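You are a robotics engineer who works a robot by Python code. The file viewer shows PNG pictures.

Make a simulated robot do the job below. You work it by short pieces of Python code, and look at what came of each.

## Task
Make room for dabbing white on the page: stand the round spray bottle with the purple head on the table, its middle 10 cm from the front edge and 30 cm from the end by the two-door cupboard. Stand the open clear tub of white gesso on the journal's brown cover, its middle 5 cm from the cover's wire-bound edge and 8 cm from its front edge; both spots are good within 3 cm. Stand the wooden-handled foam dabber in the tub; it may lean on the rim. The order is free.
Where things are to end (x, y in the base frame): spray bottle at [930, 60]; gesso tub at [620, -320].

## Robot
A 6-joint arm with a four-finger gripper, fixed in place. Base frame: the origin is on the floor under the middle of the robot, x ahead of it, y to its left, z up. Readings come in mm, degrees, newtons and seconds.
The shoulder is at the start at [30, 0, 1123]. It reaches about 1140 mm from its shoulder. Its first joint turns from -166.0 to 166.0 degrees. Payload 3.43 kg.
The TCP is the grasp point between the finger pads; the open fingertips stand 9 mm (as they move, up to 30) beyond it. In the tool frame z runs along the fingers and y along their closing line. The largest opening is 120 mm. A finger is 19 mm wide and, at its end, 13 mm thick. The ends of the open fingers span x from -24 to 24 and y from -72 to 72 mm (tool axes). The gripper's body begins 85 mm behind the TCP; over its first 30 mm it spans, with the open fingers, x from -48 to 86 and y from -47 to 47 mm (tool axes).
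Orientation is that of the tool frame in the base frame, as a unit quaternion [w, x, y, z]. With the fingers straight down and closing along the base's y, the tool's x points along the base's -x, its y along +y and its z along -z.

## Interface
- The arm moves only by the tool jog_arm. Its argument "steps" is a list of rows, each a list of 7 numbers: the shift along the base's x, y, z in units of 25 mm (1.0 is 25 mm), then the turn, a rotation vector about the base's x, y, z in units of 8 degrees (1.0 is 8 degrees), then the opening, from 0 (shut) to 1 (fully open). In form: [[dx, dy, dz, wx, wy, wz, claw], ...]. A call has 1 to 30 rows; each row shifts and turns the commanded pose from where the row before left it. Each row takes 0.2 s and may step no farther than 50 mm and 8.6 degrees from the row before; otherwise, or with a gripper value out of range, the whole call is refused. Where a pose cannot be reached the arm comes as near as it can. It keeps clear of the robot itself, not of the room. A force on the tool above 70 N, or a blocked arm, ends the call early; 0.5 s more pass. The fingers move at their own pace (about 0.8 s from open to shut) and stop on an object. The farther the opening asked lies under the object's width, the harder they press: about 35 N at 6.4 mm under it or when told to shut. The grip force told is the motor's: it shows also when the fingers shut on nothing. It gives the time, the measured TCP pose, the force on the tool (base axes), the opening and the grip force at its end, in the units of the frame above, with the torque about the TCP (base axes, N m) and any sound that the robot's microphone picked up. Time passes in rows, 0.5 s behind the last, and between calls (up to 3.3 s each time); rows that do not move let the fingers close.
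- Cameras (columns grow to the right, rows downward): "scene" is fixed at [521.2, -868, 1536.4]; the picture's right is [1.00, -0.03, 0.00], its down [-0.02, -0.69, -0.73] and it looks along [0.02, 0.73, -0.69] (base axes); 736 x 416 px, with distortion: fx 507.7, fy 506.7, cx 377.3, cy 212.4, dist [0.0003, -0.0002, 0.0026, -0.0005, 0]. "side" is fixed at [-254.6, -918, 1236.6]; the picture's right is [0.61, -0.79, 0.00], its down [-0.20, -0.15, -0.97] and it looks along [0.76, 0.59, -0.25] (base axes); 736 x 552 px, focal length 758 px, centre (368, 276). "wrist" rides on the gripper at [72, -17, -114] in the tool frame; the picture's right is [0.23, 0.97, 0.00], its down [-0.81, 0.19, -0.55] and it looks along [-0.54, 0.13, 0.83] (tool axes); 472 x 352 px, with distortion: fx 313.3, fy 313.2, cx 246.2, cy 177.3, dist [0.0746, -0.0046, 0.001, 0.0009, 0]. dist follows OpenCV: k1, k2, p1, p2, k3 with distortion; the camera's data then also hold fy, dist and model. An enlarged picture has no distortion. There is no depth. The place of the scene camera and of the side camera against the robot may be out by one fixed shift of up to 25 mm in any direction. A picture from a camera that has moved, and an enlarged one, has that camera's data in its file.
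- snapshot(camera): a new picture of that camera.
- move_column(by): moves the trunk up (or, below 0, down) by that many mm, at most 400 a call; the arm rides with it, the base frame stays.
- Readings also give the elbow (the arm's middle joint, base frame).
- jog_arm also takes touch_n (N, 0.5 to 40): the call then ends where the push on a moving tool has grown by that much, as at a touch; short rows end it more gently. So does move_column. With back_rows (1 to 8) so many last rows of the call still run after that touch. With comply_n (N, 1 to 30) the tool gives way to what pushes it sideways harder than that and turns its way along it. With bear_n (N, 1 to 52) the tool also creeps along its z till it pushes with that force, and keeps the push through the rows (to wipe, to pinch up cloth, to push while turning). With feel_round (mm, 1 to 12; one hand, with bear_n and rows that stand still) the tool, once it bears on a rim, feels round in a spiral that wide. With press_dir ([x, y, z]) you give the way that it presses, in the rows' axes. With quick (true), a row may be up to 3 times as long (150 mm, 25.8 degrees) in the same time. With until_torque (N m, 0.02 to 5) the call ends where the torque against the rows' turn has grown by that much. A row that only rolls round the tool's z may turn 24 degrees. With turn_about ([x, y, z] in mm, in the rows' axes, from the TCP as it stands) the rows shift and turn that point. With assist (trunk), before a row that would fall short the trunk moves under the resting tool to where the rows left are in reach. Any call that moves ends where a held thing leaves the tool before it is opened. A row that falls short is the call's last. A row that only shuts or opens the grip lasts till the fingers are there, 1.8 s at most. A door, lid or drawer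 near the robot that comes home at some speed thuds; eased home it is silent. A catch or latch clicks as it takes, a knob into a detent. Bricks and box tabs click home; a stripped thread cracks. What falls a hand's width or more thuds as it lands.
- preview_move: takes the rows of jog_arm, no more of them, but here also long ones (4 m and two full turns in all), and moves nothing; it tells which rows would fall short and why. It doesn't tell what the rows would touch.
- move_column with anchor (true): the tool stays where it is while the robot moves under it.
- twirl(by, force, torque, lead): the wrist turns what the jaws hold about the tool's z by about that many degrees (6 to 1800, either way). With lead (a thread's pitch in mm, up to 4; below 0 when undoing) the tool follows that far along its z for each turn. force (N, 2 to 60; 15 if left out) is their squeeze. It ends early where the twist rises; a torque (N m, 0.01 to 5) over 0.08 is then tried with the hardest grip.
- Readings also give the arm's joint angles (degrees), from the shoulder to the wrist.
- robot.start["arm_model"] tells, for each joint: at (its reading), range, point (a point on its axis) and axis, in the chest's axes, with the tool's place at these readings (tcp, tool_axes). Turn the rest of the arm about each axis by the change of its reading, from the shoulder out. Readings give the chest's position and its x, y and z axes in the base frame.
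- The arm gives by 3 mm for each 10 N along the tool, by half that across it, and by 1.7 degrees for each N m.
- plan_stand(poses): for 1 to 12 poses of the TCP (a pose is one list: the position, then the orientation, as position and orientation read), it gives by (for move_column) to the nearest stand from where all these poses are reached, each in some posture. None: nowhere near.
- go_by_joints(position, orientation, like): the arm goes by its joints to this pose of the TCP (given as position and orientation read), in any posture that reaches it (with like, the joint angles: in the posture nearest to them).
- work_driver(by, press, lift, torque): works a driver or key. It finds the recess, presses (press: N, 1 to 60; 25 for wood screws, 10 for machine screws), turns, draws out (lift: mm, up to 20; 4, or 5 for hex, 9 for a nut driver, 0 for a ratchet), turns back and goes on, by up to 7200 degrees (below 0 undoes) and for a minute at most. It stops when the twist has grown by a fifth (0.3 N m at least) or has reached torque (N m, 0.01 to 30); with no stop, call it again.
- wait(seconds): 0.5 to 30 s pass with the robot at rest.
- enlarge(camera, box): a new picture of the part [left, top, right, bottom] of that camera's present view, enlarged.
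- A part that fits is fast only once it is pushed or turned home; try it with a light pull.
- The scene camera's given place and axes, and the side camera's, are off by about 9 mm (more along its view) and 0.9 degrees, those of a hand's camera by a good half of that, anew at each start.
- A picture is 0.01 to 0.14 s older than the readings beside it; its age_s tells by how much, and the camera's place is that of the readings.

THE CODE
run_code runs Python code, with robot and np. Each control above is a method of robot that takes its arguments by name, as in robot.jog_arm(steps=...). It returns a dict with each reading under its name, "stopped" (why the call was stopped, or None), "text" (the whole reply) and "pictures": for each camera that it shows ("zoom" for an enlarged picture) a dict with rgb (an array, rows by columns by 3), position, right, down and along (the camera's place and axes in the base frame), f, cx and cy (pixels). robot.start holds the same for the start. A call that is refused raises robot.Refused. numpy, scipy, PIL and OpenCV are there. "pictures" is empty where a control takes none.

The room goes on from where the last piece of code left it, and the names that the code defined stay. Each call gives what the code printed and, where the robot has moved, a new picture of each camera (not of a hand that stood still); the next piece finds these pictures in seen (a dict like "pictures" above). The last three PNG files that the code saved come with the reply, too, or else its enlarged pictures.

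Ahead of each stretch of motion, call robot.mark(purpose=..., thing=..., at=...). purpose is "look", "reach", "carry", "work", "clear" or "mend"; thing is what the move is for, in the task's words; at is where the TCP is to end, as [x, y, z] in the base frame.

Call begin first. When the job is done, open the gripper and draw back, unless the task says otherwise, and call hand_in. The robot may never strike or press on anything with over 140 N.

Request:
begin()

```text
The code runs in /workdir/runs/start0.
clock: 0.0
position: [245.6, -280.6, 1118.4]
orientation: [0.0, 0.0, 1.0, -0.001]
ft_force: [0.7, 0.2, 0.0]
torque: [-0.01, 0.02, -0.03]
grip_width: 119.4
finger_force: 0.0
joint angles: [52.5, -12.8, 0.0, 115.8, 0.1, 90.0, -52.6]
elbow: [-23.1, 75.5, 1527.6]
trunk travel left (down, up): [-110.0, 430.0]
chest position: [1.0, -0.5, 1122.6]
chest axes: [[1.0, 0.0002, -0.0009], [-0.0002, 1.0, 0.0001], [0.0009, -0.0001, 1.0]]
at 0 s; pictures: scene, wrist, side
```

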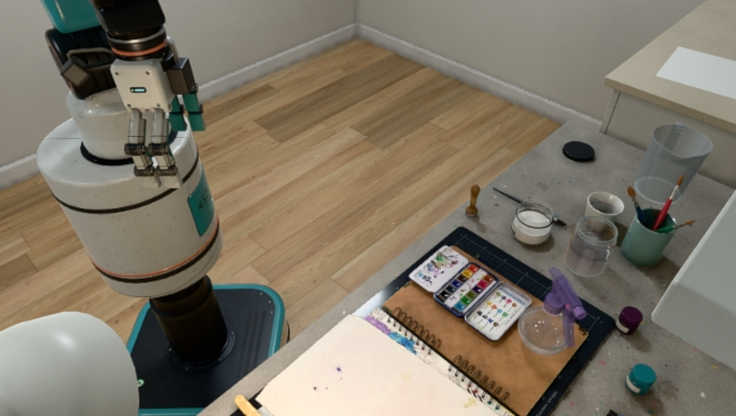

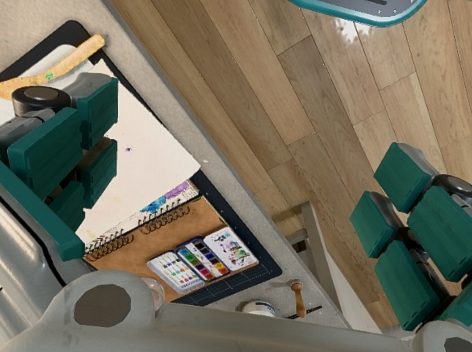

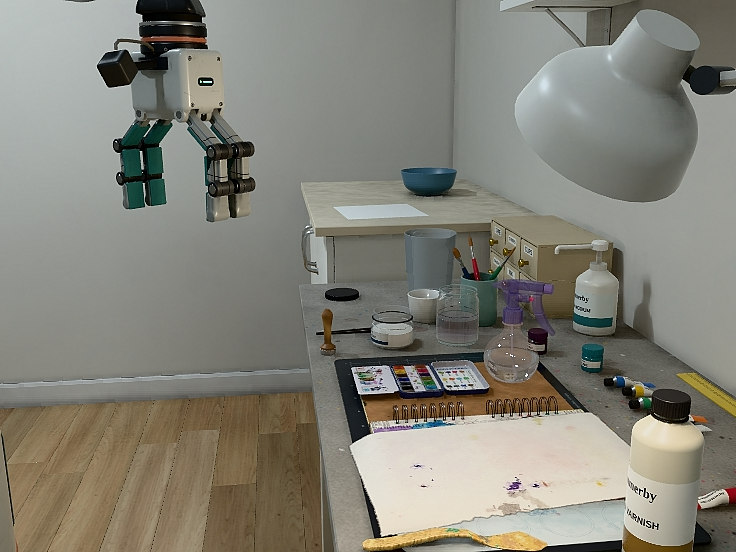

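```python
import cv2, json
from PIL import Image
st=robot.start
for k,v in st.items():
    if k!='pictures': print(k, v)
for k,p in st['pictures'].items():
    print(k,{a:(b if a!='rgb' else b.shape) for a,b in p.items()})
z1=robot.enlarge(camera='scene',box=[440,160,660,380]); 
z2=robot.enlarge(camera='side',box=[300,250,580,440])
for z in (z1,z2):
    print({a:(b if a!='rgb' else b.shape) for a,b in z['pictures']['zoom'].items()})
```

```text
stopped None
text clock: 0.0
position: [245.6, -280.6, 1118.4]
orientation: [0.0, 0.0, 1.0, -0.001]
ft_force: [0.7, 0.2, 0.0]
torque: [-0.01, 0.02, -0.03]
grip_width: 119.4
finger_force: 0.0
joint angles: [52.5, -12.8, 0.0, 115.8, 0.1, 90.0, -52.6]
elbow: [-23.1, 75.5, 1527.6]
trunk travel left (down, up): [-110.0, 430.0]
chest position: [1.0, -0.5, 1122.6]
chest axes: [[1.0, 0.0002, -0.0009], [-0.0002, 1.0, 0.0001], [0.0009, -0.0001, 1.0]]
clock 0.0
position [245.6, -280.6, 1118.4]
orientation [0.0, 0.0, 1.0, -0.001]
ft_force [0.7, 0.2, 0.0]
torque [-0.01, 0.02, -0.03]
grip_width 119.4
finger_force 0.0
joint angles [52.5, -12.8, 0.0, 115.8, 0.1, 90.0, -52.6]
elbow [-23.1, 75.5, 1527.6]
trunk travel left (down, up) [-110.0, 430.0]
chest position [1.0, -0.5, 1122.6]
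chest axes [[1.0, 0.0002, -0.0009], [-0.0002, 1.0, 0.0001], [0.0009, -0.0001, 1.0]]
arm_model {'at': [52.54, -12.85, 0.0, 115.81, 0.06, 89.97, -52.56], 'range': [[-164.0, 164.0], [-52.0, 84.0], [0.0, 0.0], [28.0, 167.0], [-164.0, 164.0], [-115.0, 115.0], [-172.0, 172.0]], 'point': [[29.2, 0.1, -174.2], [29.0, 0.1, 0.8], [12.0, 22.2, 122.4], [-27.6, 73.6, 406.3], [182.8, -200.8, 239.3], [243.6, -280.2, 239.4], [243.7, -280.2, 174.4]], 'axis': [[0.0009, -0.0001, -1.0], [0.0, 0.0, 0.0], [0.0, 0.0, 0.0], [0.0, 0.0, 0.0], [0.6082, -0.7938, 0.0006], [0.7938, 0.6082, 0.0016], [0.002, 0.0, -1.0]], 'slides': [False, False, False, False, False, False, False], 'tcp': [244.1, -280.2, -3.6], 'tool_axes': [[-1.0, -0.0003, -0.002], [-0.0003, 1.0, 0.0], [0.002, 0.0, -1.0]]}
scene {'position': array([ 521.2, -868. , 1536.4]), 'right': array([ 0.9997, -0.0252,  0.    ]), 'down': array([-0.0173, -0.6864, -0.7271]), 'along': array([ 0.0183,  0.7268, -0.6866]), 'f': 507.7, 'cx': 377.3, 'cy': 212.4, 'fy': 506.7, 'dist': array([ 0.0003, -0.0002,  0.0026, -0.0005,  0.    ]), 'model': 'radial', 'age_s': 0.031, 'rgb': (416, 736, 3)}
wrist {'position': array([ 174.1, -295.4, 1232.5]), 'right': array([-2.306e-01,  9.730e-01, -4.000e-04]), 'down': array([0.8105, 0.1923, 0.5533]), 'along': array([ 0.5384,  0.1272, -0.833 ]), 'f': 313.3, 'cx': 246.2, 'cy': 177.3, 'fy': 313.2, 'dist': array([ 0.0746, -0.0046,  0.001 ,  0.0009,  0.    ]), 'model': 'radial', 'age_s': 0.041, 'rgb': (352, 472, 3)}
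side {'position': array([-254.6, -918. , 1236.6]), 'right': array([ 0.6139, -0.7894,  0.    ]), 'down': array([-0.1955, -0.1521, -0.9688]), 'along': array([ 0.7648,  0.5947, -0.2477]), 'f': 758.3, 'cx': 368.0, 'cy': 276.0, 'age_s': 0.031, 'rgb': (552, 736, 3)}
{'position': array([ 521.2, -868. , 1536.4]), 'right': array([ 0.9997, -0.0252,  0.    ]), 'down': array([-0.0173, -0.6864, -0.7271]), 'along': array([ 0.0183,  0.7268, -0.6866]), 'f': 957.8, 'cx': 41.7, 'cy': 99.9, 'age_s': 0.031, 'rgb': (416, 736, 3)}
{'position': array([-254.6, -918. , 1236.6]), 'right': array([ 0.6139, -0.7894,  0.    ]), 'down': array([-0.1955, -0.1521, -0.9688]), 'along': array([ 0.7648,  0.5947, -0.2477]), 'f': 1993.3, 'cx': 178.7, 'cy': 94.6, 'age_s': 0.031, 'rgb': (552, 736, 3)}
at 0 s; pictures: 002_zoom.png, 003_zoom.png
```

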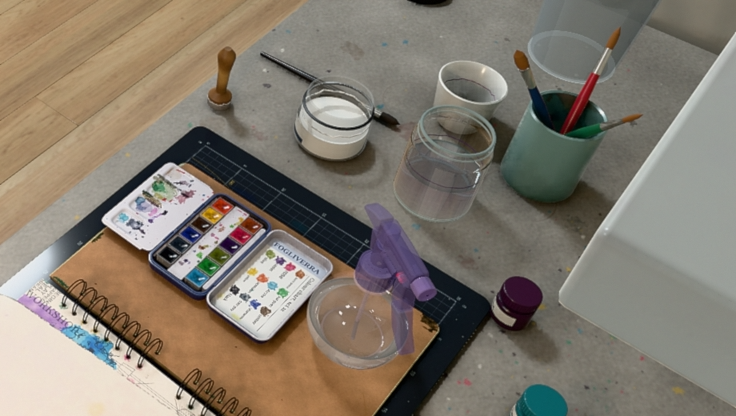

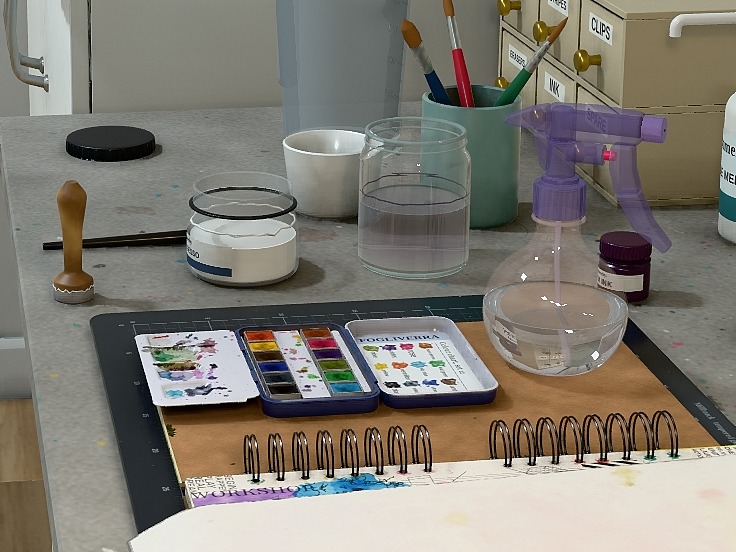

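```python
def ray(p,u,v):
    fx=p['f']; fy=p.get('fy',fx)
    if 'dist' in p and p['dist'] is not None:
        K=np.array([[fx,0,p['cx']],[0,fy,p['cy']],[0,0,1.]])
        x,y=cv2.undistortPoints(np.array([[[u,v]]],float),K,np.array(p['dist'],float))[0,0]
    else: x,y=(u-p['cx'])/fx,(v-p['cy'])/fy
    d=np.array(p['right'])*x+np.array(p['down'])*y+np.array(p['along'])
    return np.array(p['position'],float),d/np.linalg.norm(d)
def proj(p,P):
    P=np.atleast_2d(np.array(P,float))-np.array(p['position'])
    c=np.stack([P@np.array(p['right']),P@np.array(p['down']),P@np.array(p['along'])],1)
    fx=p['f']; fy=p.get('fy',fx)
    K=np.array([[fx,0,p['cx']],[0,fy,p['cy']],[0,0,1.]])
    d=np.array(p['dist'],float) if 'dist' in p else np.zeros(5)
    return cv2.projectPoints(c,np.zeros(3),np.zeros(3),K,d)[0][:,0,:]
def onz(p,u,v,z):
    o,d=ray(p,u,v); return o+d*(z-o[2])/d[2]
def tri(*obs):
    A=np.zeros((3,3));b=np.zeros(3);R=[]
    for p,u,v in obs:
        o,d=ray(p,u,v);M=np.eye(3)-np.outer(d,d);A+=M;b+=M@o;R.append((o,M))
    X=np.linalg.solve(A,b)
    return X.round(1),[round(float(np.linalg.norm(M@(X-o))),1) for o,M in R]
def zoom(c,box): return robot.enlarge(camera=c,box=box)['pictures']['zoom']
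np.set_printoptions(suppress=True,precision=3)
A1=z1['pictures']['zoom'];B1=z2['pictures']['zoom']
S0=st['pictures']['scene'];D0=st['pictures']['side'];W0=st['pictures']['wrist']
print('dabber top',tri((A1,227,48),(B1,71,181)))
print('dabber base',tri((A1,220,103),(B1,73,296)))
print('tub rim',tri((A1,339,103),(B1,241,186)))
print('brush end',tri((A1,262,54),(B1,43,246)))
print('ink top',tri((A1,522,291),(B1,625,240)))
print('nozzle',tri((A1,428,293),(B1,664,130)))
print('tail',tri((A1,371,205),(B1,506,120)))
print('mat corner',tri((A1,198,127),(B1,92,316)))
print('trigger tip',tri((A1,405,353),(B1,667,251)))
A2=zoom('scene',[500,255,620,365]);B2=zoom('side',[465,270,585,395]); W1=zoom('wrist',[130,200,340,352])
```

```text
dabber top (array([752.3, -40.8, 832.6]), [1.2, 1.2])
dabber base (array([755.5, -39.2, 745.7]), [1.9, 1.9])
tub rim (array([ 866.8, -107.6,  811.6]), [4.6, 4.6])
brush end (array([822.9,  48.9, 746.5]), [2.3, 2.3])
ink top (array([ 982.7, -351.5,  792.9]), [0.4, 0.4])
nozzle (array([ 829.8, -441.6,  921.4]), [0.4, 0.4])
tail (array([ 813.4, -345.5,  914.5]), [0.7, 0.7])
mat corner (array([721.8, -85.3, 751.5]), [1.6, 1.6])
trigger tip (array([ 829.6, -448.2,  846.8]), [0.7, 0.7])
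at 0 s; pictures: 004_zoom.png, 005_zoom.png, 006_zoom.png
```

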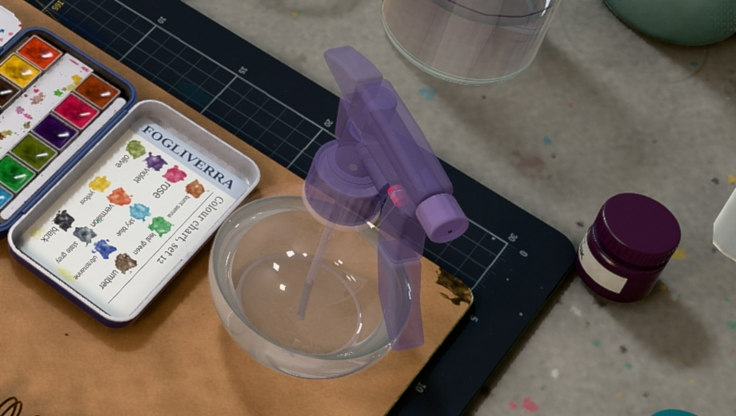

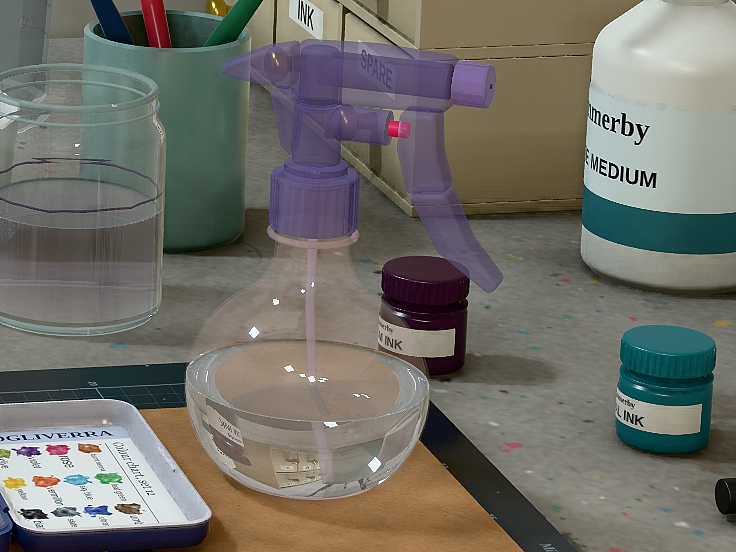

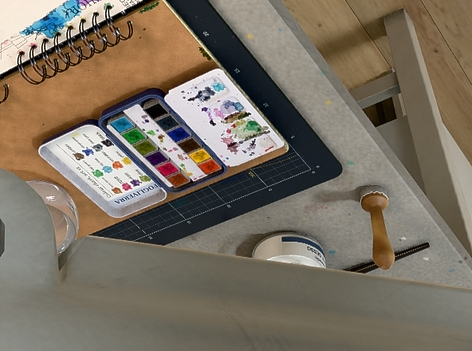

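```python
print('dabber top',tri((A1,227,48),(B1,71,181),(W1,386,268)), tri((A1,227,48),(W1,386,268)),tri((B1,71,181),(W1,386,268)))
print('brush end',tri((A1,262,54),(B1,43,246),(W1,428,245)), onz(W1,428,245,746))
print('mat corner',onz(W1,341,173,750))
def ortho(p,z,x0=300,x1=1400,y0=-900,y1=500,s=0.7):
    xs=np.arange(x0,x1,1/s);ys=np.arange(y1,y0,-1/s)
    X,Y=np.meshgrid(xs,ys)
    P=np.stack([X,Y,np.full_like(X,z)],-1).reshape(-1,3)-np.array(p['position'])
    c=np.stack([P@np.array(p['right']),P@np.array(p['down']),P@np.array(p['along'])],1)
    x=c[:,0]/c[:,2];y=c[:,1]/c[:,2]
    d=p.get('dist',np.zeros(5));r2=x*x+y*y
    k=1+d[0]*r2+d[1]*r2*r2
    xd=x*k+2*d[2]*x*y+d[3]*(r2+2*x*x);yd=y*k+d[2]*(r2+2*y*y)+2*d[3]*x*y
    u=xd*p['f']+p['cx'];v=yd*p.get('fy',p['f'])+p['cy']
    u[(c[:,2]<0)|(r2>3)]=-10
    im=cv2.remap(np.ascontiguousarray(p['rgb']),u.reshape(X.shape).astype('f4'),v.reshape(X.shape).astype('f4'),cv2.INTER_CUBIC)
    g=100 if x1-x0>500 else 50
    for gx in range(int(np.ceil(x0/g)*g),x1,g):
        cv2.line(im,(int((gx-x0)*s),0),(int((gx-x0)*s),im.shape[0]),(255,255,0),1);cv2.putText(im,str(gx),(int((gx-x0)*s)+2,12),0,0.4,(255,0,0))
    for gy in range(int(np.ceil(y0/g)*g),y1,g):
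        cv2.line(im,(0,int((y1-gy)*s)),(im.shape[1],int((y1-gy)*s)),(255,255,0),1);cv2.putText(im,str(gy),(2,int((y1-gy)*s)-2),0,0.4,(255,0,0))
    for (tx,ty),r in (((930,60),45),((620,-320),38)):
        cv2.circle(im,(int((tx-x0)*s),int((y1-ty)*s)),int(r*s),(255,0,0),1)
    return im
Image.fromarray(ortho(S0,748)).save('o1.png')
Image.fromarray(ortho(D0,748)).save('o2.png')
Image.fromarray(ortho(W0,748)).save('o3.png')
```

```text
dabber top (array([754. , -37.2, 831.1]), [2.3, 1.5, 1.9]) (array([754.5, -35.8, 829.2]), [1.8, 1.8]) (array([756.9, -34.7, 830.4]), [1.1, 1.1])
brush end (array([823.8,  50.5, 746. ]), [2.8, 1.8, 1.1]) [824.745  51.857 746.   ]
mat corner [725.829 -80.735 750.   ]
at 0 s; pictures: o1.png, o2.png, o3.png
```

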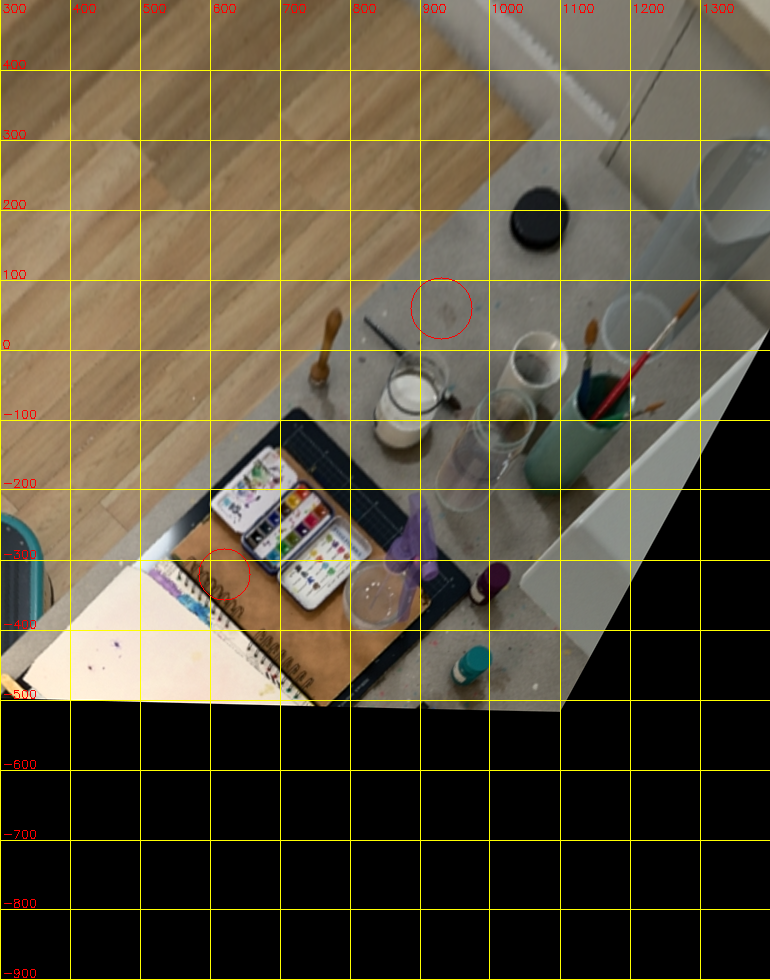

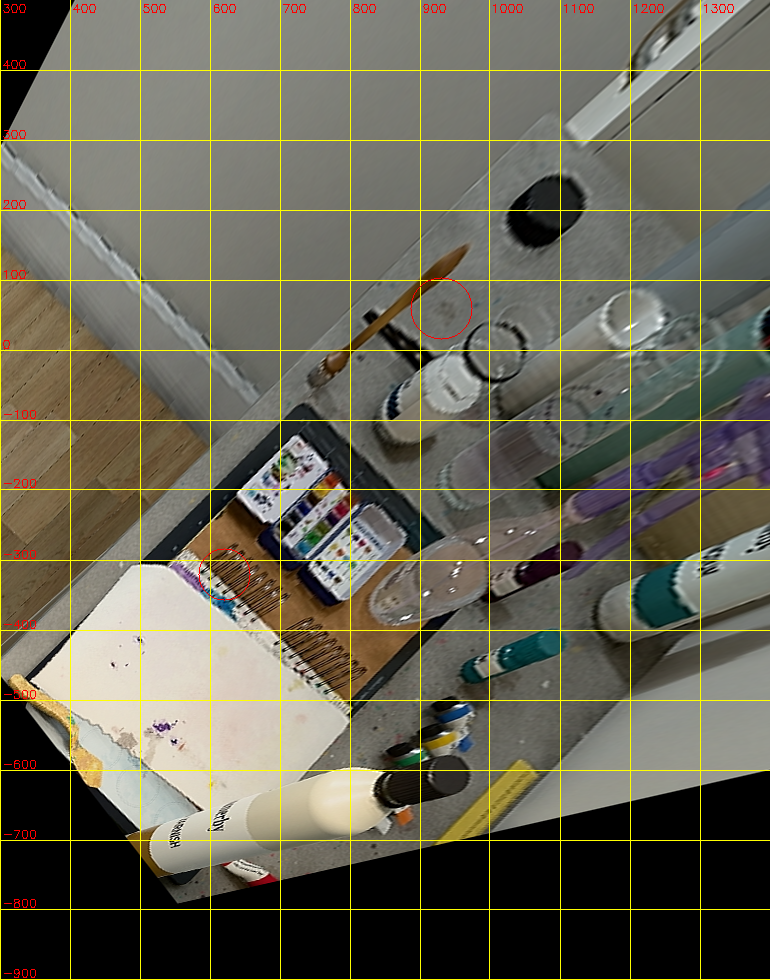

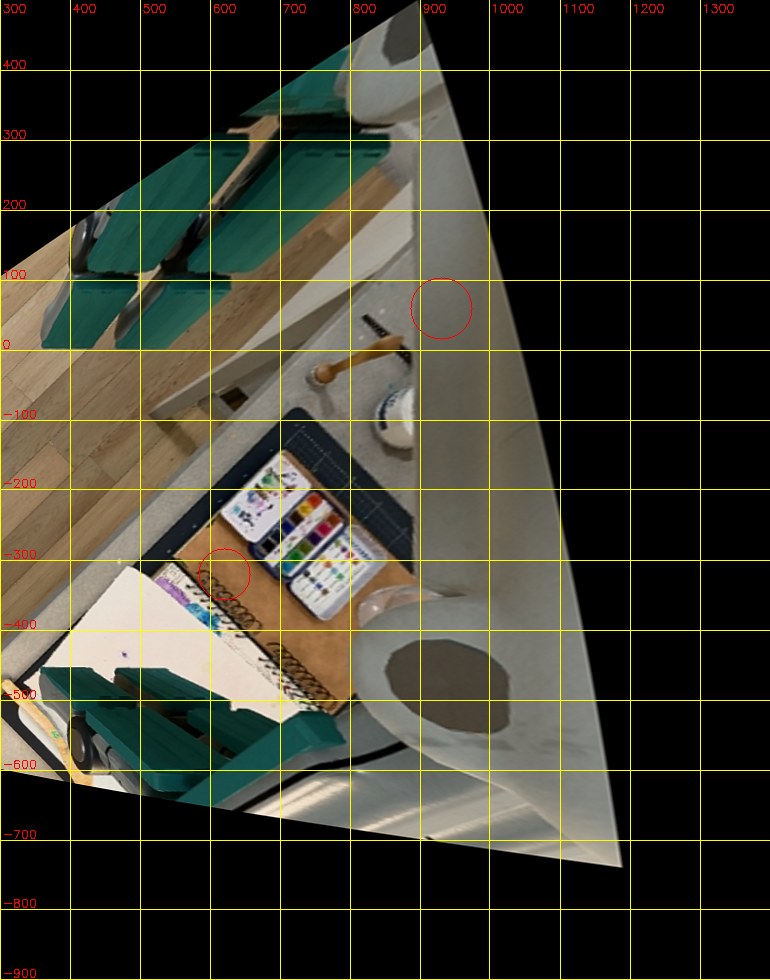

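```python
A3=zoom('scene',[360,255,510,385]);B3=zoom('side',[345,355,505,445]); W2=zoom('wrist',[120,175,260,290])
```

```text
at 0 s; pictures: 007_zoom.png, 008_zoom.png, 009_zoom.png
```

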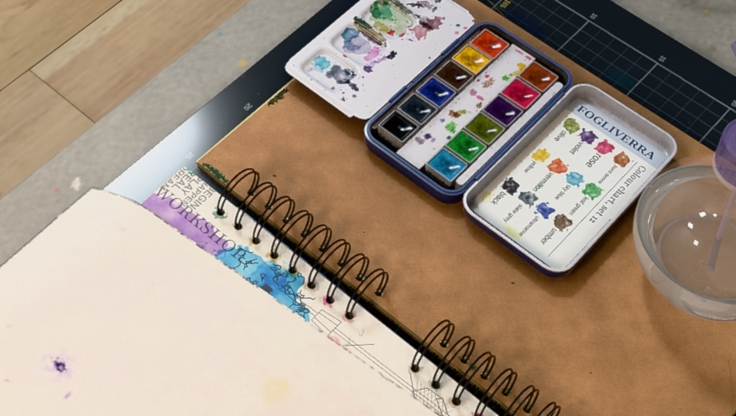

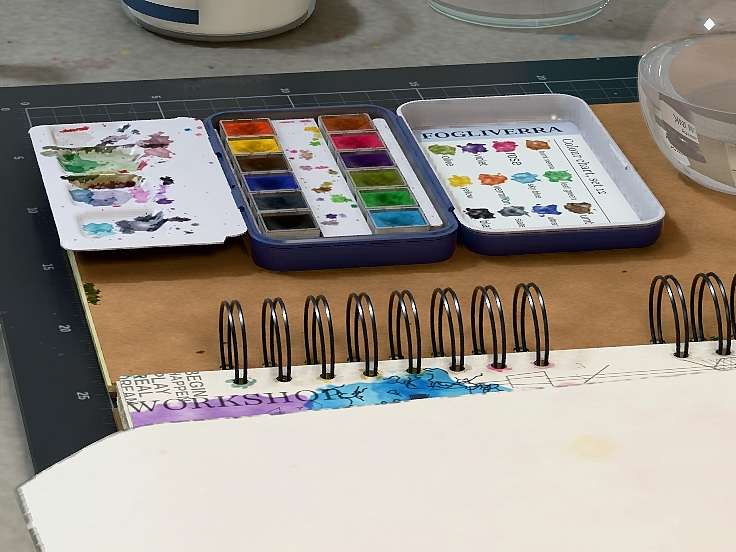

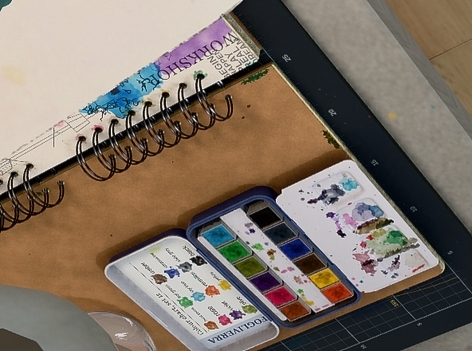

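```python
A4=zoom('scene',[455,175,580,250]);B4=zoom('side',[310,290,430,370]); W3=zoom('wrist',[235,265,330,330])
```

```text
at 0 s; pictures: 010_zoom.png, 011_zoom.png, 012_zoom.png
```

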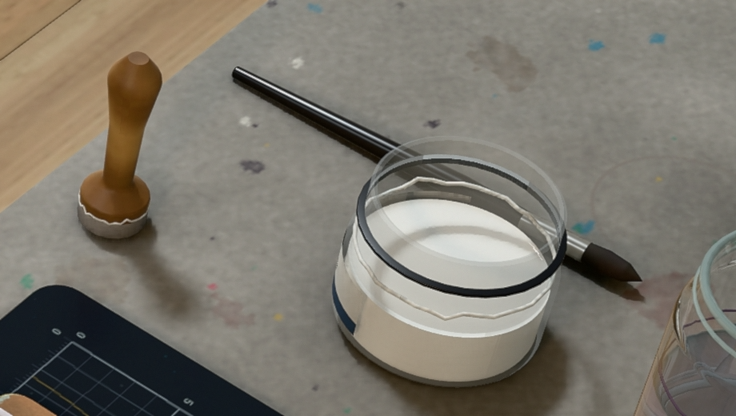

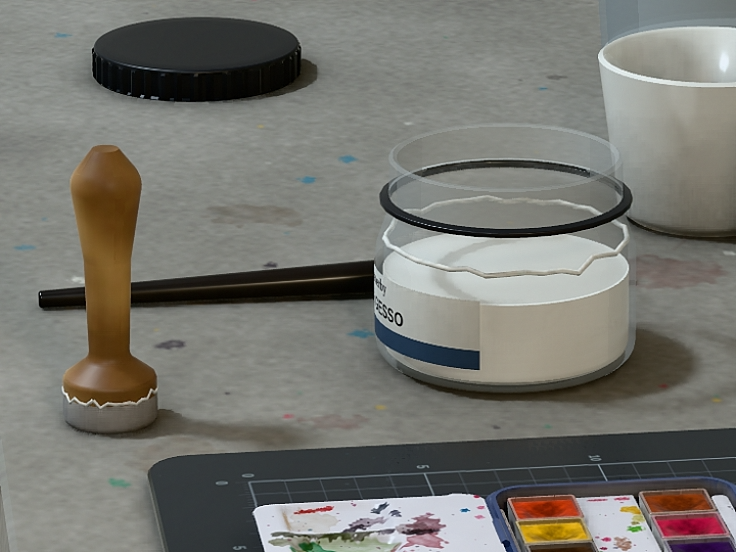

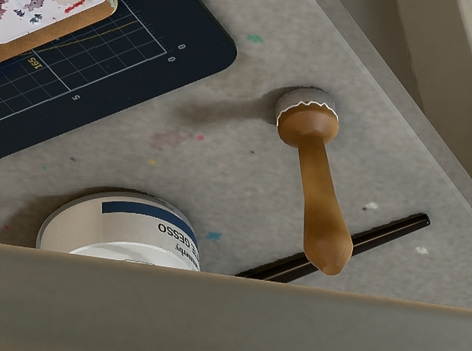

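```python
from scipy.optimize import least_squares
from scipy.spatial.transform import Rotation as Rot
def q2R(q): return Rot.from_quat([q[1],q[2],q[3],q[0]]).as_matrix()
def R2q(R):
    q=Rot.from_matrix(R).as_quat(); return [q[3],q[0],q[1],q[2]]
def tag(p,cam,r=None):
    p['cam']=cam
    if r is not None: p['Rt']=q2R(r['orientation']); p['tcp']=np.array(r['position'])
    return p
for p in (S0,A1,A2,A3,A4): tag(p,'scene')
for p in (D0,B1,B2,B3,B4): tag(p,'side')
for p in (W0,W1,W2,W3): tag(p,'wrist',st)
OBS={
'dtop':[(A4,139,58),(B4,104,149),(W3,334,269)],
'brush':[(A4,236,73),(B4,40,299),(W3,428,219)],
't_green':[(A4,27,282),(B4,120,483),(W3,254,38)],
't_pink':[(A4,213,287),(B4,289,418),(W3,200,138)],
't_yel':[(A4,279,317),(B4,381,407),(W3,153,164)],
't_b1':[(A4,596,45),(B4,309,180)],
't_b2':[(A4,657,38),(B4,347,159)],
't_dark':[(A4,251,166),(B4,176,329)],
'grid':[(A4,73,342),(B4,252,481),(W3,167,52)],
'pyel':[(A3,540,155),(B3,459,181),(W2,212,299)],
'pumb':[(A3,563,222),(B3,578,209),(W2,160,277)],
'pblk':[(A3,510,186),(B3,480,213),(W2,190,262)],
'purple':[(A3,60,365),(D0,418,466),(W0,128,149)],
'ccorner':[(A3,197,163),(W2,270,63)],
'nozzle':[(A2,451,231),(B2,492,87)],
'pinkp':[(A2,397,195),(B2,400,129)],
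'hole1':[(A3,221,212),(B3,241,381),(W2,199,75)],
'hole8':[(A3,350,316),(B3,542,363),(W2,81,139)],
}
CAM={'scene':np.zeros(6),'side':np.zeros(6),'wrist':np.zeros(6)}
def corr(p,C=None):
    C=CAM if C is None else C
    c=C[p['cam']]; q=dict(p)
    M=np.stack([p['right'],p['down'],p['along']],1)
    M2=M@Rot.from_rotvec(np.radians(c[3:])).as_matrix()
    q['position']=np.array(p['position'])+M@c[:3]
    q['right'],q['down'],q['along']=M2.T
    return q
def BA(extra=None):
    names=list(OBS)
    X0=np.array([tri(*[(corr(p),u,v) for p,u,v in OBS[n]])[0] for n in names])
    def res(x):
        C={'scene':x[:6],'side':x[6:12],'wrist':x[12:18]};X=x[19:].reshape(-1,3);r=[]
        for n,P in zip(names,X):
            for p,u,v in OBS[n]:
                base={'scene':507.7,'side':758.3,'wrist':313.3}[p['cam']]
                sg=max(0.8,0.35*p['f']/base)
                r+=list((proj(corr(p,C),P)[0]-[u,v])/sg)
            if n.startswith('t_'): r.append((P[2]-x[18])/0.3)
        r+=list(x[:3]/11)+list(x[3:6]/0.55)+list(x[6:9]/11)+list(x[9:12]/0.55)+list(x[12:15]/3)+list(x[15:18]/0.33)
        if extra: r+=extra(C,dict(zip(names,X)),x[18])
        return np.array(r)
    s=least_squares(res,np.r_[CAM['scene'],CAM['side'],CAM['wrist'],745,X0.ravel()],loss='soft_l1',f_scale=2)
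    x=s.x;CAM.update(scene=x[:6],side=x[6:12],wrist=x[12:18])
    cov=np.linalg.inv(s.jac.T@s.jac);sd=np.sqrt(np.diag(cov))
    print(CAM,'table',x[18],sd[18],'cost',s.cost)
    X=dict(zip(names,x[19:].reshape(-1,3)))
    for i,n in enumerate(names): print(n,X[n].round(1),sd[19+3*i:22+3*i].round(1),[float(np.linalg.norm(proj(corr(p),X[n])[0]-[u,v]).round(1)) for p,u,v in OBS[n]])
    return X
PT=BA()
def T(*o): return tri(*[(corr(p),u,v) for p,u,v in o])
def Z(p,u,v,z): return onz(corr(p),u,v,z).round(1)
G1=zoom('scene',[90,90,230,200]);G2=zoom('side',[90,90,280,230]);G3=zoom('side',[460,0,736,210])
```

```text
{'scene': array([-1.912, -4.78 , -2.89 , -0.171, -0.189, -0.333]), 'side': array([-13.613,   1.733,  -2.479,   0.015,   0.334,  -0.267]), 'wrist': array([-0.821,  0.377,  0.637,  0.227,  0.131, -0.05 ])} table 745.6030816648556 7.592873825756713 cost 57.66854634596017
dtop [749.5 -35.3 830. ] [8.5 6.7 6.6] [1.3, 1.8, 0.6]
brush [817.   50.9 746.7] [9.9 8.2 7.8] [0.8, 1.3, 0.5]
t_green [709.6 -74.6 745.5] [8.2 6.5 7.6] [0.9, 1.3, 0.3]
t_pink [783.9 -78.7 745.5] [9.1 6.6 7.6] [0.7, 1.8, 0.5]
t_yel [807.6 -95.7 745.6] [9.4 6.5 7.6] [0.8, 0.4, 0.9]
t_b1 [979.4  67.5 745.6] [12.   8.8  7.6] [0.8, 1.3]
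t_b2 [1007.8   72.1  745.6] [12.4  9.   7.6] [0.4, 0.7]
t_dark [814.   -8.1 745.8] [9.6 7.5 7.6] [2.9, 13.1]
grid [ 722.4 -113.2  750.9] [8.2 6.1 7.4] [0.4, 1.7, 1.6]
pyel [ 740.  -299.5  764.2] [8.1 4.9 7.3] [0.5, 6.4, 13.4]
pumb [ 746.2 -342.5  759.9] [8.1 4.7 7.1] [0.1, 2.6, 2.3]
pblk [ 718.9 -320.4  763. ] [7.8 4.7 7.1] [1.2, 2.6, 3.0]
purple [ 464.8 -429.4  765.2] [5.2 4.1 7. ] [0.2, 0.4, 0.2]
ccorner [ 539.8 -294.9  755.3] [6.  4.4 7.2] [0.0, 0.0]
nozzle [ 828.6 -437.5  920.1] [8.7 4.7 5.8] [0.4, 0.5]
pinkp [ 821.8 -406.2  900.4] [8.6 4.7 5.9] [0.1, 0.2]
hole1 [ 552.3 -335.5  764.5] [6.  4.3 7. ] [0.2, 0.5, 0.6]
hole8 [ 619.5 -403.2  765.4] [6.6 4.3 7. ] [0.9, 1.4, 1.3]
at 0 s; pictures: 013_zoom.png, 014_zoom.png, 015_zoom.png
```

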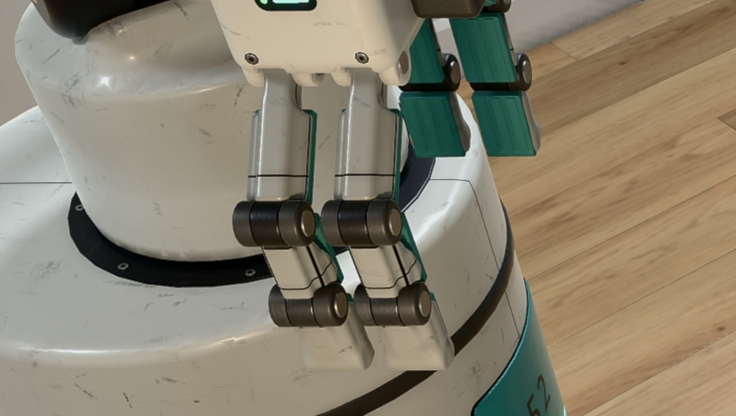

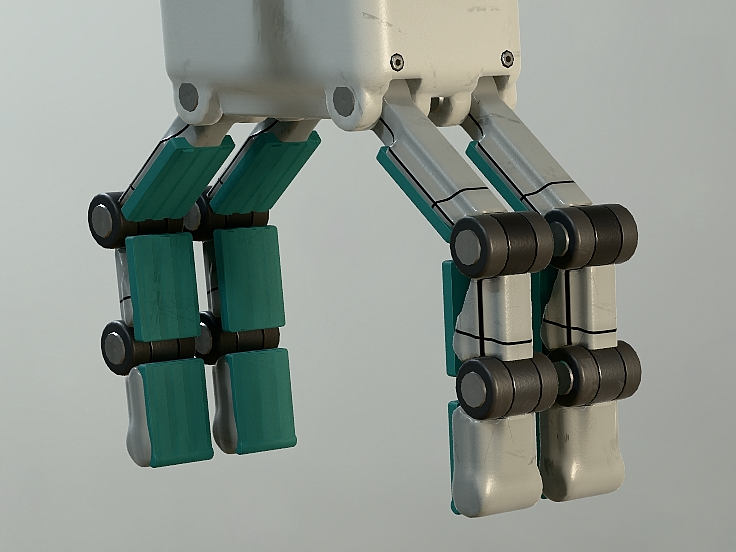

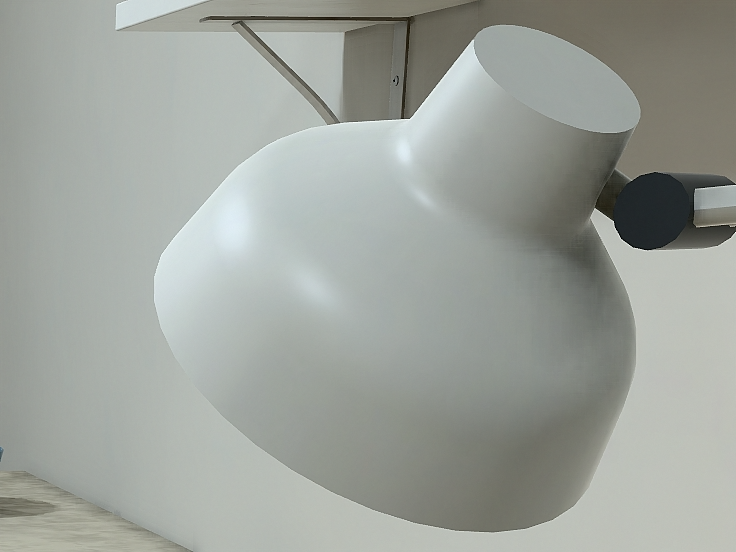

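```python
tag(G1,'scene');tag(G2,'side');tag(G3,'side')
Rt0=q2R(st['orientation']);p0=np.array(st['position'])
FIX=[]
for x,a,b in zip((24,5,-5,-24),((415,157),(466,156),(484,156),(535,155)),((151,467),(213,459),(239,454),(296,446))):
    P=p0+Rt0@[x,59.7,9]
    print(P,T((G1,*a),(G2,*b)))
    FIX+=[(G1,a,P),(G2,b,P)]
def extra(C,X,tz):
    r=[]
    for p,uv,P in FIX: r+=list((proj(corr(p,C),P)[0]-uv)/4)
    return r
del OBS['t_dark']; OBS['pyel']=OBS['pyel'][:2]
PT=BA(extra)
```

```text
[ 221.6   -220.918 1109.281] (array([ 219.4, -213.4, 1099.9]), [2.1, 2.1])
[ 240.6   -220.918 1109.281] (array([ 240. , -213.2, 1099.7]), [1.9, 1.9])
[ 250.6   -220.918 1109.281] (array([ 247.8, -214.5, 1100.4]), [1.8, 1.8])
[ 269.6   -220.918 1109.281] (array([ 268.2, -213.9, 1100.2]), [1.7, 1.7])
{'scene': array([-1.093, -6.749, -3.755, -0.024, -0.445, -0.141]), 'side': array([-9.528, -2.979,  8.587,  0.121,  0.239,  0.169]), 'wrist': array([-3.189,  1.234, -2.765, -0.001,  0.004,  0.005])} table 758.1897730784767 3.8724650535756604 cost 15.371037096111035
dtop [743.  -43.1 841.6] [5.3 4.2 3.1] [0.6, 1.3, 1.3]
brush [808.6  41.3 760.5] [6.4 5.4 3.9] [0.8, 1.4, 0.7]
t_green [703.4 -81.5 758.2] [5.  4.1 3.9] [0.5, 0.2, 0.4]
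t_pink [776.6 -85.6 758.1] [5.8 4.3 3.9] [0.3, 1.5, 0.6]
t_yel [ 799.9 -102.5  758.2] [6.  4.2 3.9] [0.9, 0.2, 1.6]
t_b1 [969.2  58.4 758.2] [8.2 6.3 3.9] [0.7, 0.6]
t_b2 [997.   62.9 758.2] [8.5 6.5 3.9] [0.1, 0.1]
grid [ 715.8 -119.8  763.7] [5.1 3.9 3.7] [0.4, 1.6, 1.4]
pyel [ 734.6 -300.3  772.3] [5.1 3.3 3.9] [0.0, 0.0]
pumb [ 739.7 -345.3  771. ] [5.1 3.3 3.9] [0.2, 1.1, 0.9]
pblk [ 712.9 -323.4  774.1] [4.8 3.2 3.8] [0.9, 3.6, 4.1]
purple [ 461.6 -431.1  776.7] [2.7 2.8 3.6] [0.2, 0.4, 0.5]
ccorner [ 535.7 -298.3  767.3] [3.3 2.8 3.7] [0.0, 0.0]
nozzle [ 823.2 -438.4  926.6] [5.7 3.6 3.3] [0.1, 0.1]
pinkp [ 816.2 -407.6  907.5] [5.6 3.5 3.3] [0.1, 0.2]
hole1 [ 548.1 -338.5  776.2] [3.4 2.7 3.5] [0.1, 0.8, 0.7]
hole8 [ 614.6 -405.1  776.4] [3.9 3.  3.7] [0.9, 0.4, 0.9]
at 0 s; pictures: none, as the robot has not moved
```

```python
def fitcirc(obs,init,zfix=None):
    def res(x):
        r=[]
        z=x[2] if zfix is None else zfix
        a=np.linspace(0,2*np.pi,1440)
        P=np.stack([x[0]+x[3]*np.cos(a),x[1]+x[3]*np.sin(a),np.full_like(a,z)],1)
        for p,pts in obs:
            uv=proj(corr(p),P).astype('f4')
            for q in pts: r.append(cv2.pointPolygonTest(uv.reshape(-1,1,2),(float(q[0]),float(q[1])),True))
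        return np.array(r)
    s=least_squares(res,np.array(init,float),diff_step=1e-3/4,x_scale=1.0)
    return s.x.round(1),np.abs(s.fun).max().round(1)
print('tub black ring',fitcirc([(A4,[(362,208),(385,262),(480,293),(545,275),(563,240),(530,187),(445,160),(385,175)]),(B4,[(385,198),(420,222),(505,232),(590,223),(627,200),(505,162),(430,170)])],[858,-108,810,38]))
print('tub rim',fitcirc([(A4,[(450,138),(400,147),(371,180),(520,155),(560,195),(567,215)]),(B4,[(390,157),(505,124),(622,158),(505,191),(440,130),(580,132)])],[858,-108,820,38]))
print('tub gesso',fitcirc([(A4,[(430,199),(470,337),(400,320),(530,320),(490,211)]),(B4,[(500,305),(629,268),(510,235),(580,297)])],[858,-108,790,38]))
print('tub base',fitcirc([(A4,[(455,387),(380,367),(345,338),(520,368)]),(B4,[(500,393),(420,383),(590,383),(385,363),(625,363)])],[858,-108,758,38]))
print('bottle water',fitcirc([(A2,[(209,265),(280,196),(235,212),(411,290),(320,360),(250,335),(380,345)]),(B2,[(187,375),(430,385),(310,421),(240,412),(380,414),(300,339)])],[812,-380,805,44]))
print('collar bottom',fitcirc([(A2,[(304,190),(315,215),(345,227),(370,219)]),(B2,[(270,228),(290,237),(315,240),(340,237),(358,229)])],[812,-380,860,16]))
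print('tail',T((A2,338,49),(B2,223,68)),'trig',T((A2,408,347),(B2,494,288)),'collartop',T((A2,346,168),(B2,315,168)),'tube end',T((A2,301,318),(B2,326,480)))
for n,uv in dict(h1=(254,188),h8=(382,293),c0=(197,163),c1=(510,410),e=(290,85)).items(): print(n,Z(A3,*uv,767.3))
print('pal',T((A3,286,67),(B3,62,247),(W2,350,160)),T((A3,350,117),(B3,222,243)))
print(Z(B3,275,271,767.3),Z(B3,440,264,767.3),Z(B3,480,255,767.3),Z(B3,640,247,767.3))
def RT(head,tilt,roll=0):
    # head: heading of tool -x ; tilt: fingers lean toward heading; roll about tool z
    R0=np.diag([-1.,1,-1])
    return Rot.from_euler('z',head,degrees=True).as_matrix()@Rot.from_euler('y',-tilt,degrees=True).as_matrix()@R0@Rot.from_euler('z',roll,degrees=True).as_matrix()
for nm,P,hs in (('bottle',[812,-380,875],[-80]),('bottle up',[812,-380,1020],[-80]),('dest',[930,60,865],[-50,-30,0]),('dest up',[930,60,1020],[-50,-30,0]),('tub',[858,-108,795],[-45,0,45]),('tub dest',[620,-320,805],[-45,0,45])):
    for h in hs:
        print(nm,h,[(t,robot.plan_stand(poses=[list(map(float,P+R2q(RT(h,t))))]).get('by')) for t in (0,10,20,30,40)])
```

```text
tub black ring (array([ 859.3, -106. ,  810.3,   37. ]), np.float64(3.1))
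tub rim (array([ 859.1, -105.9,  823.1,   35.6]), np.float64(1.7))
tub gesso (array([ 860.2, -105.2,  787.1,   37.5]), np.float64(4.5))
tub base (array([ 859.7, -104.7,  759.8,   38.7]), np.float64(1.2))
bottle water (array([ 809.6, -379.1,  808.6,   43.7]), np.float64(3.3))
collar bottom (array([ 813. , -376. ,  859.9,   15.2]), np.float64(13.6))
tail (array([ 806.7, -341.6,  921.1]), [0.4, 0.4]) trig (array([ 824.1, -443.5,  852.8]), [0.1, 0.1]) collartop (array([ 807. , -380.2,  889.9]), [0.4, 0.4]) tube end (array([ 815.7, -381.7,  770. ]), [4.4, 4.4])
h1 [ 568.  -316.5  767.3]
h8 [ 634.  -386.4  767.3]
c0 [ 535.7 -298.4  767.3]
c1 [ 692.3 -455.8  767.3]
e [ 593.5 -241.8  767.3]
pal (array([ 590.6, -236.9,  779.3]), [0.6, 0.9, 0.3]) (array([ 626.1, -275.7,  779. ]), [0.1, 0.1])
[ 640.  -287.4  767.3] [ 678.5 -328.2  767.3] [ 693.1 -334.8  767.3] [ 732.  -374.4  767.3]
bottle -80 [(0, None), (10, 0.0), (20, 0.0), (30, 0.0), (40, 0.0)]
bottle up -80 [(0, None), (10, 100.0), (20, 100.0), (30, 0.0), (40, 0.0)]
dest -50 [(0, None), (10, None), (20, None), (30, 0.0), (40, 0.0)]
dest -30 [(0, None), (10, None), (20, 0.0), (30, 0.0), (40, 0.0)]
dest 0 [(0, None), (10, None), (20, 0.0), (30, 0.0), (40, 0.0)]
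dest up -50 [(0, None), (10, None), (20, None), (30, 0.0), (40, 0.0)]
dest up -30 [(0, None), (10, None), (20, 100.0), (30, 0.0), (40, 0.0)]
dest up 0 [(0, None), (10, None), (20, 100.0), (30, 0.0), (40, 0.0)]
tub -45 [(0, 0.0), (10, 0.0), (20, 0.0), (30, -100.0), (40, -100.0)]
tub 0 [(0, 0.0), (10, 0.0), (20, 0.0), (30, 0.0), (40, 0.0)]
tub 45 [(0, 0.0), (10, 0.0), (20, 0.0), (30, -100.0), (40, -100.0)]
tub dest -45 [(0, 0.0), (10, 0.0), (20, 0.0), (30, 0.0), (40, -100.0)]
tub dest 0 [(0, 0.0), (10, 0.0), (20, 0.0), (30, 0.0), (40, 0.0)]
tub dest 45 [(0, 0.0), (10, 0.0), (20, 0.0), (30, 0.0), (40, 0.0)]
at 0 s; pictures: scene, wrist, side
```

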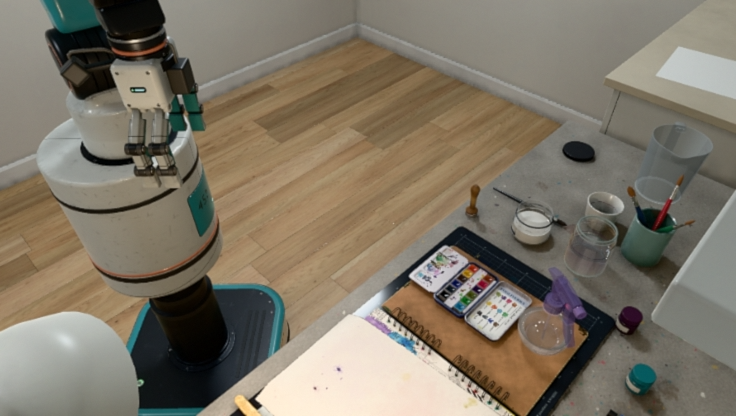

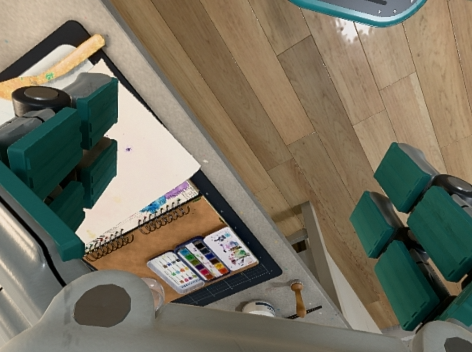

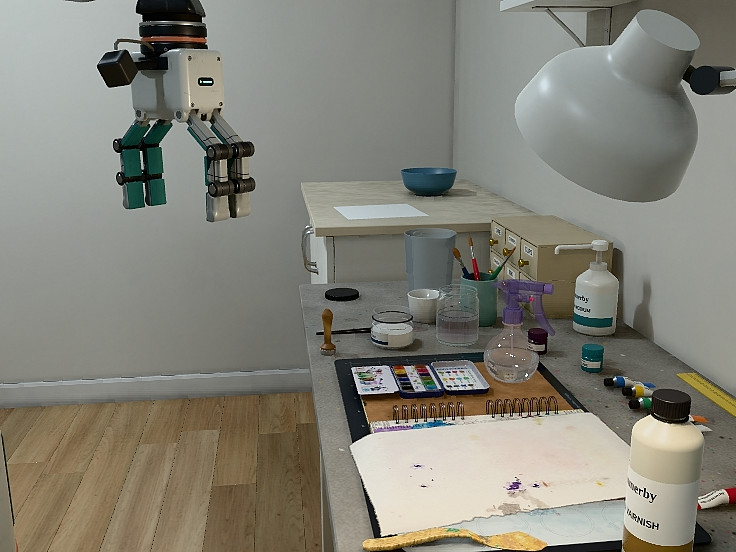

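```python
from scipy.interpolate import CubicSpline, PchipInterpolator
from scipy.spatial.transform import Slerp
cur={'p':np.array(st['position'],float),'R':q2R(st['orientation']),'g':1.0}
def path(pts,R1=None,g1=None,vmax=40,wmax=7.0,nmin=3,rspan=(0,1),gspan=(0,1)):
    P=np.array([cur['p']]+[np.array(p,float) for p in pts])
    d=np.r_[0,np.cumsum(np.linalg.norm(np.diff(P,axis=0),axis=1))]
    f=PchipInterpolator(d,P,axis=0)
    tt=np.linspace(0,d[-1],400);Q=f(tt);s=np.r_[0,np.cumsum(np.linalg.norm(np.diff(Q,axis=0),axis=1))]
    R0=cur['R'];R1=R0 if R1 is None else R1;g0=cur['g'];g1=g0 if g1 is None else g1
    rv=Rot.from_matrix(R1@R0.T).as_rotvec()
    for n in range(nmin,31):
        k=np.arange(n)+0.5;ramp=min(3.5,n/2)
        v=np.sin(np.pi/2*np.clip(np.minimum(k,n-k)/ramp,0,1));u=np.r_[0,np.cumsum(v)]/v.sum()
        X=f(np.interp(u*s[-1],s,tt))
        ur=np.clip((u-rspan[0])/(rspan[1]-rspan[0]),0,1);ug=np.clip((u-gspan[0])/(gspan[1]-gspan[0]),0,1)
        if np.linalg.norm(np.diff(X,axis=0),axis=1).max()<=vmax and np.diff(ur).max()*np.degrees(np.linalg.norm(rv))<=wmax: break
    return [[float(a) for a in np.r_[(X[i+1]-X[i])/25,np.degrees(rv)*(ur[i+1]-ur[i])/8,g0+(g1-g0)*ug[i+1]]] for i in range(n)]
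def show(r):
    print({k:r.get(k) for k in ('stopped','clock','position','orientation','ft_force','torque','grip_width','finger_force','joint angles')})
    ex=[l for l in r['text'].split('\n') if l.split(':')[0] not in ('clock','position','orientation','ft_force','torque','grip_width','finger_force','joint angles','elbow','trunk travel left (down, up)','chest position','chest axes')]
    if ex: print(ex)
def run(rows,**k):
    global last
    r=robot.jog_arm(steps=rows,**k);last=r
    cur.update(p=np.array(r['position'],float),R=q2R(r['orientation']),g=rows[-1][6]);show(r);return r
Rb=RT(-80,30);col=np.array([808,-380,878.]);gb=col-14*Rb[:,2]
rows=path([[560,-275,1020]],RT(-45,6))
print(len(rows),robot.preview_move(steps=rows)['text'])
robot.mark(purpose='reach',thing='spray bottle',at=[float(a) for a in gb.round()])
r1=run(rows)
W4=tag(robot.snapshot(camera='wrist')['pictures']['wrist'],'wrist',r1)
print(proj(W4,[[620,-320,765],[536,-298,765]]))
```

```text
11 every row is in reach
{'stopped': None, 'clock': 3.2, 'position': [559.9, -274.9, 1020.7], 'orientation': [0.047, 0.382, 0.923, -0.017], 'ft_force': [-0.5, -0.7, 1.2], 'torque': [-0.02, 0.04, -0.04], 'grip_width': 119.4, 'finger_force': 0.0, 'joint angles': [26.8, 23.9, 0.0, 128.5, -1.7, 84.3, 18.3]}
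["joints allow a turn about the tool's z of: [150.0, -190.0]"]
[[244.25   91.487]
 [219.469  14.469]]
at 3 s; pictures: scene, wrist, side
```

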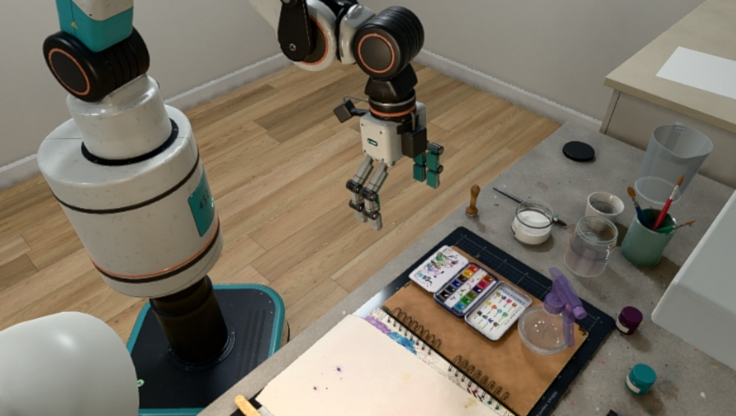

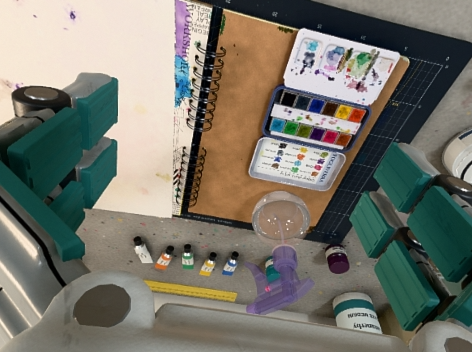

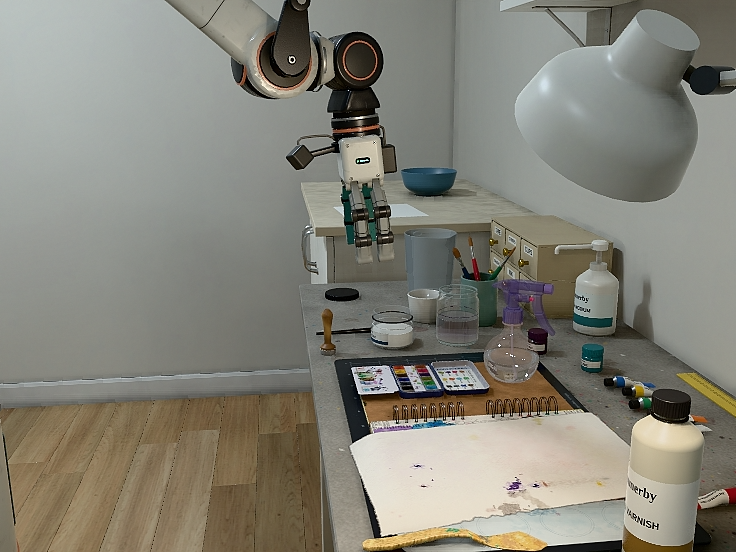

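```python
W5=tag(zoom('wrist',[165,0,345,140]),'wrist',r1);W6=tag(zoom('wrist',[200,180,380,320]),'wrist',r1);W7=tag(zoom('wrist',[230,20,460,200]),'wrist',r1)
for n,p in (('w5',W5),('w6',W6),('w7',W7)): Image.fromarray(p['rgb']).resize((944,704),Image.LANCZOS).save(n+'.png')
```

```text
at 3 s; pictures: w5.png, w6.png, w7.png
```

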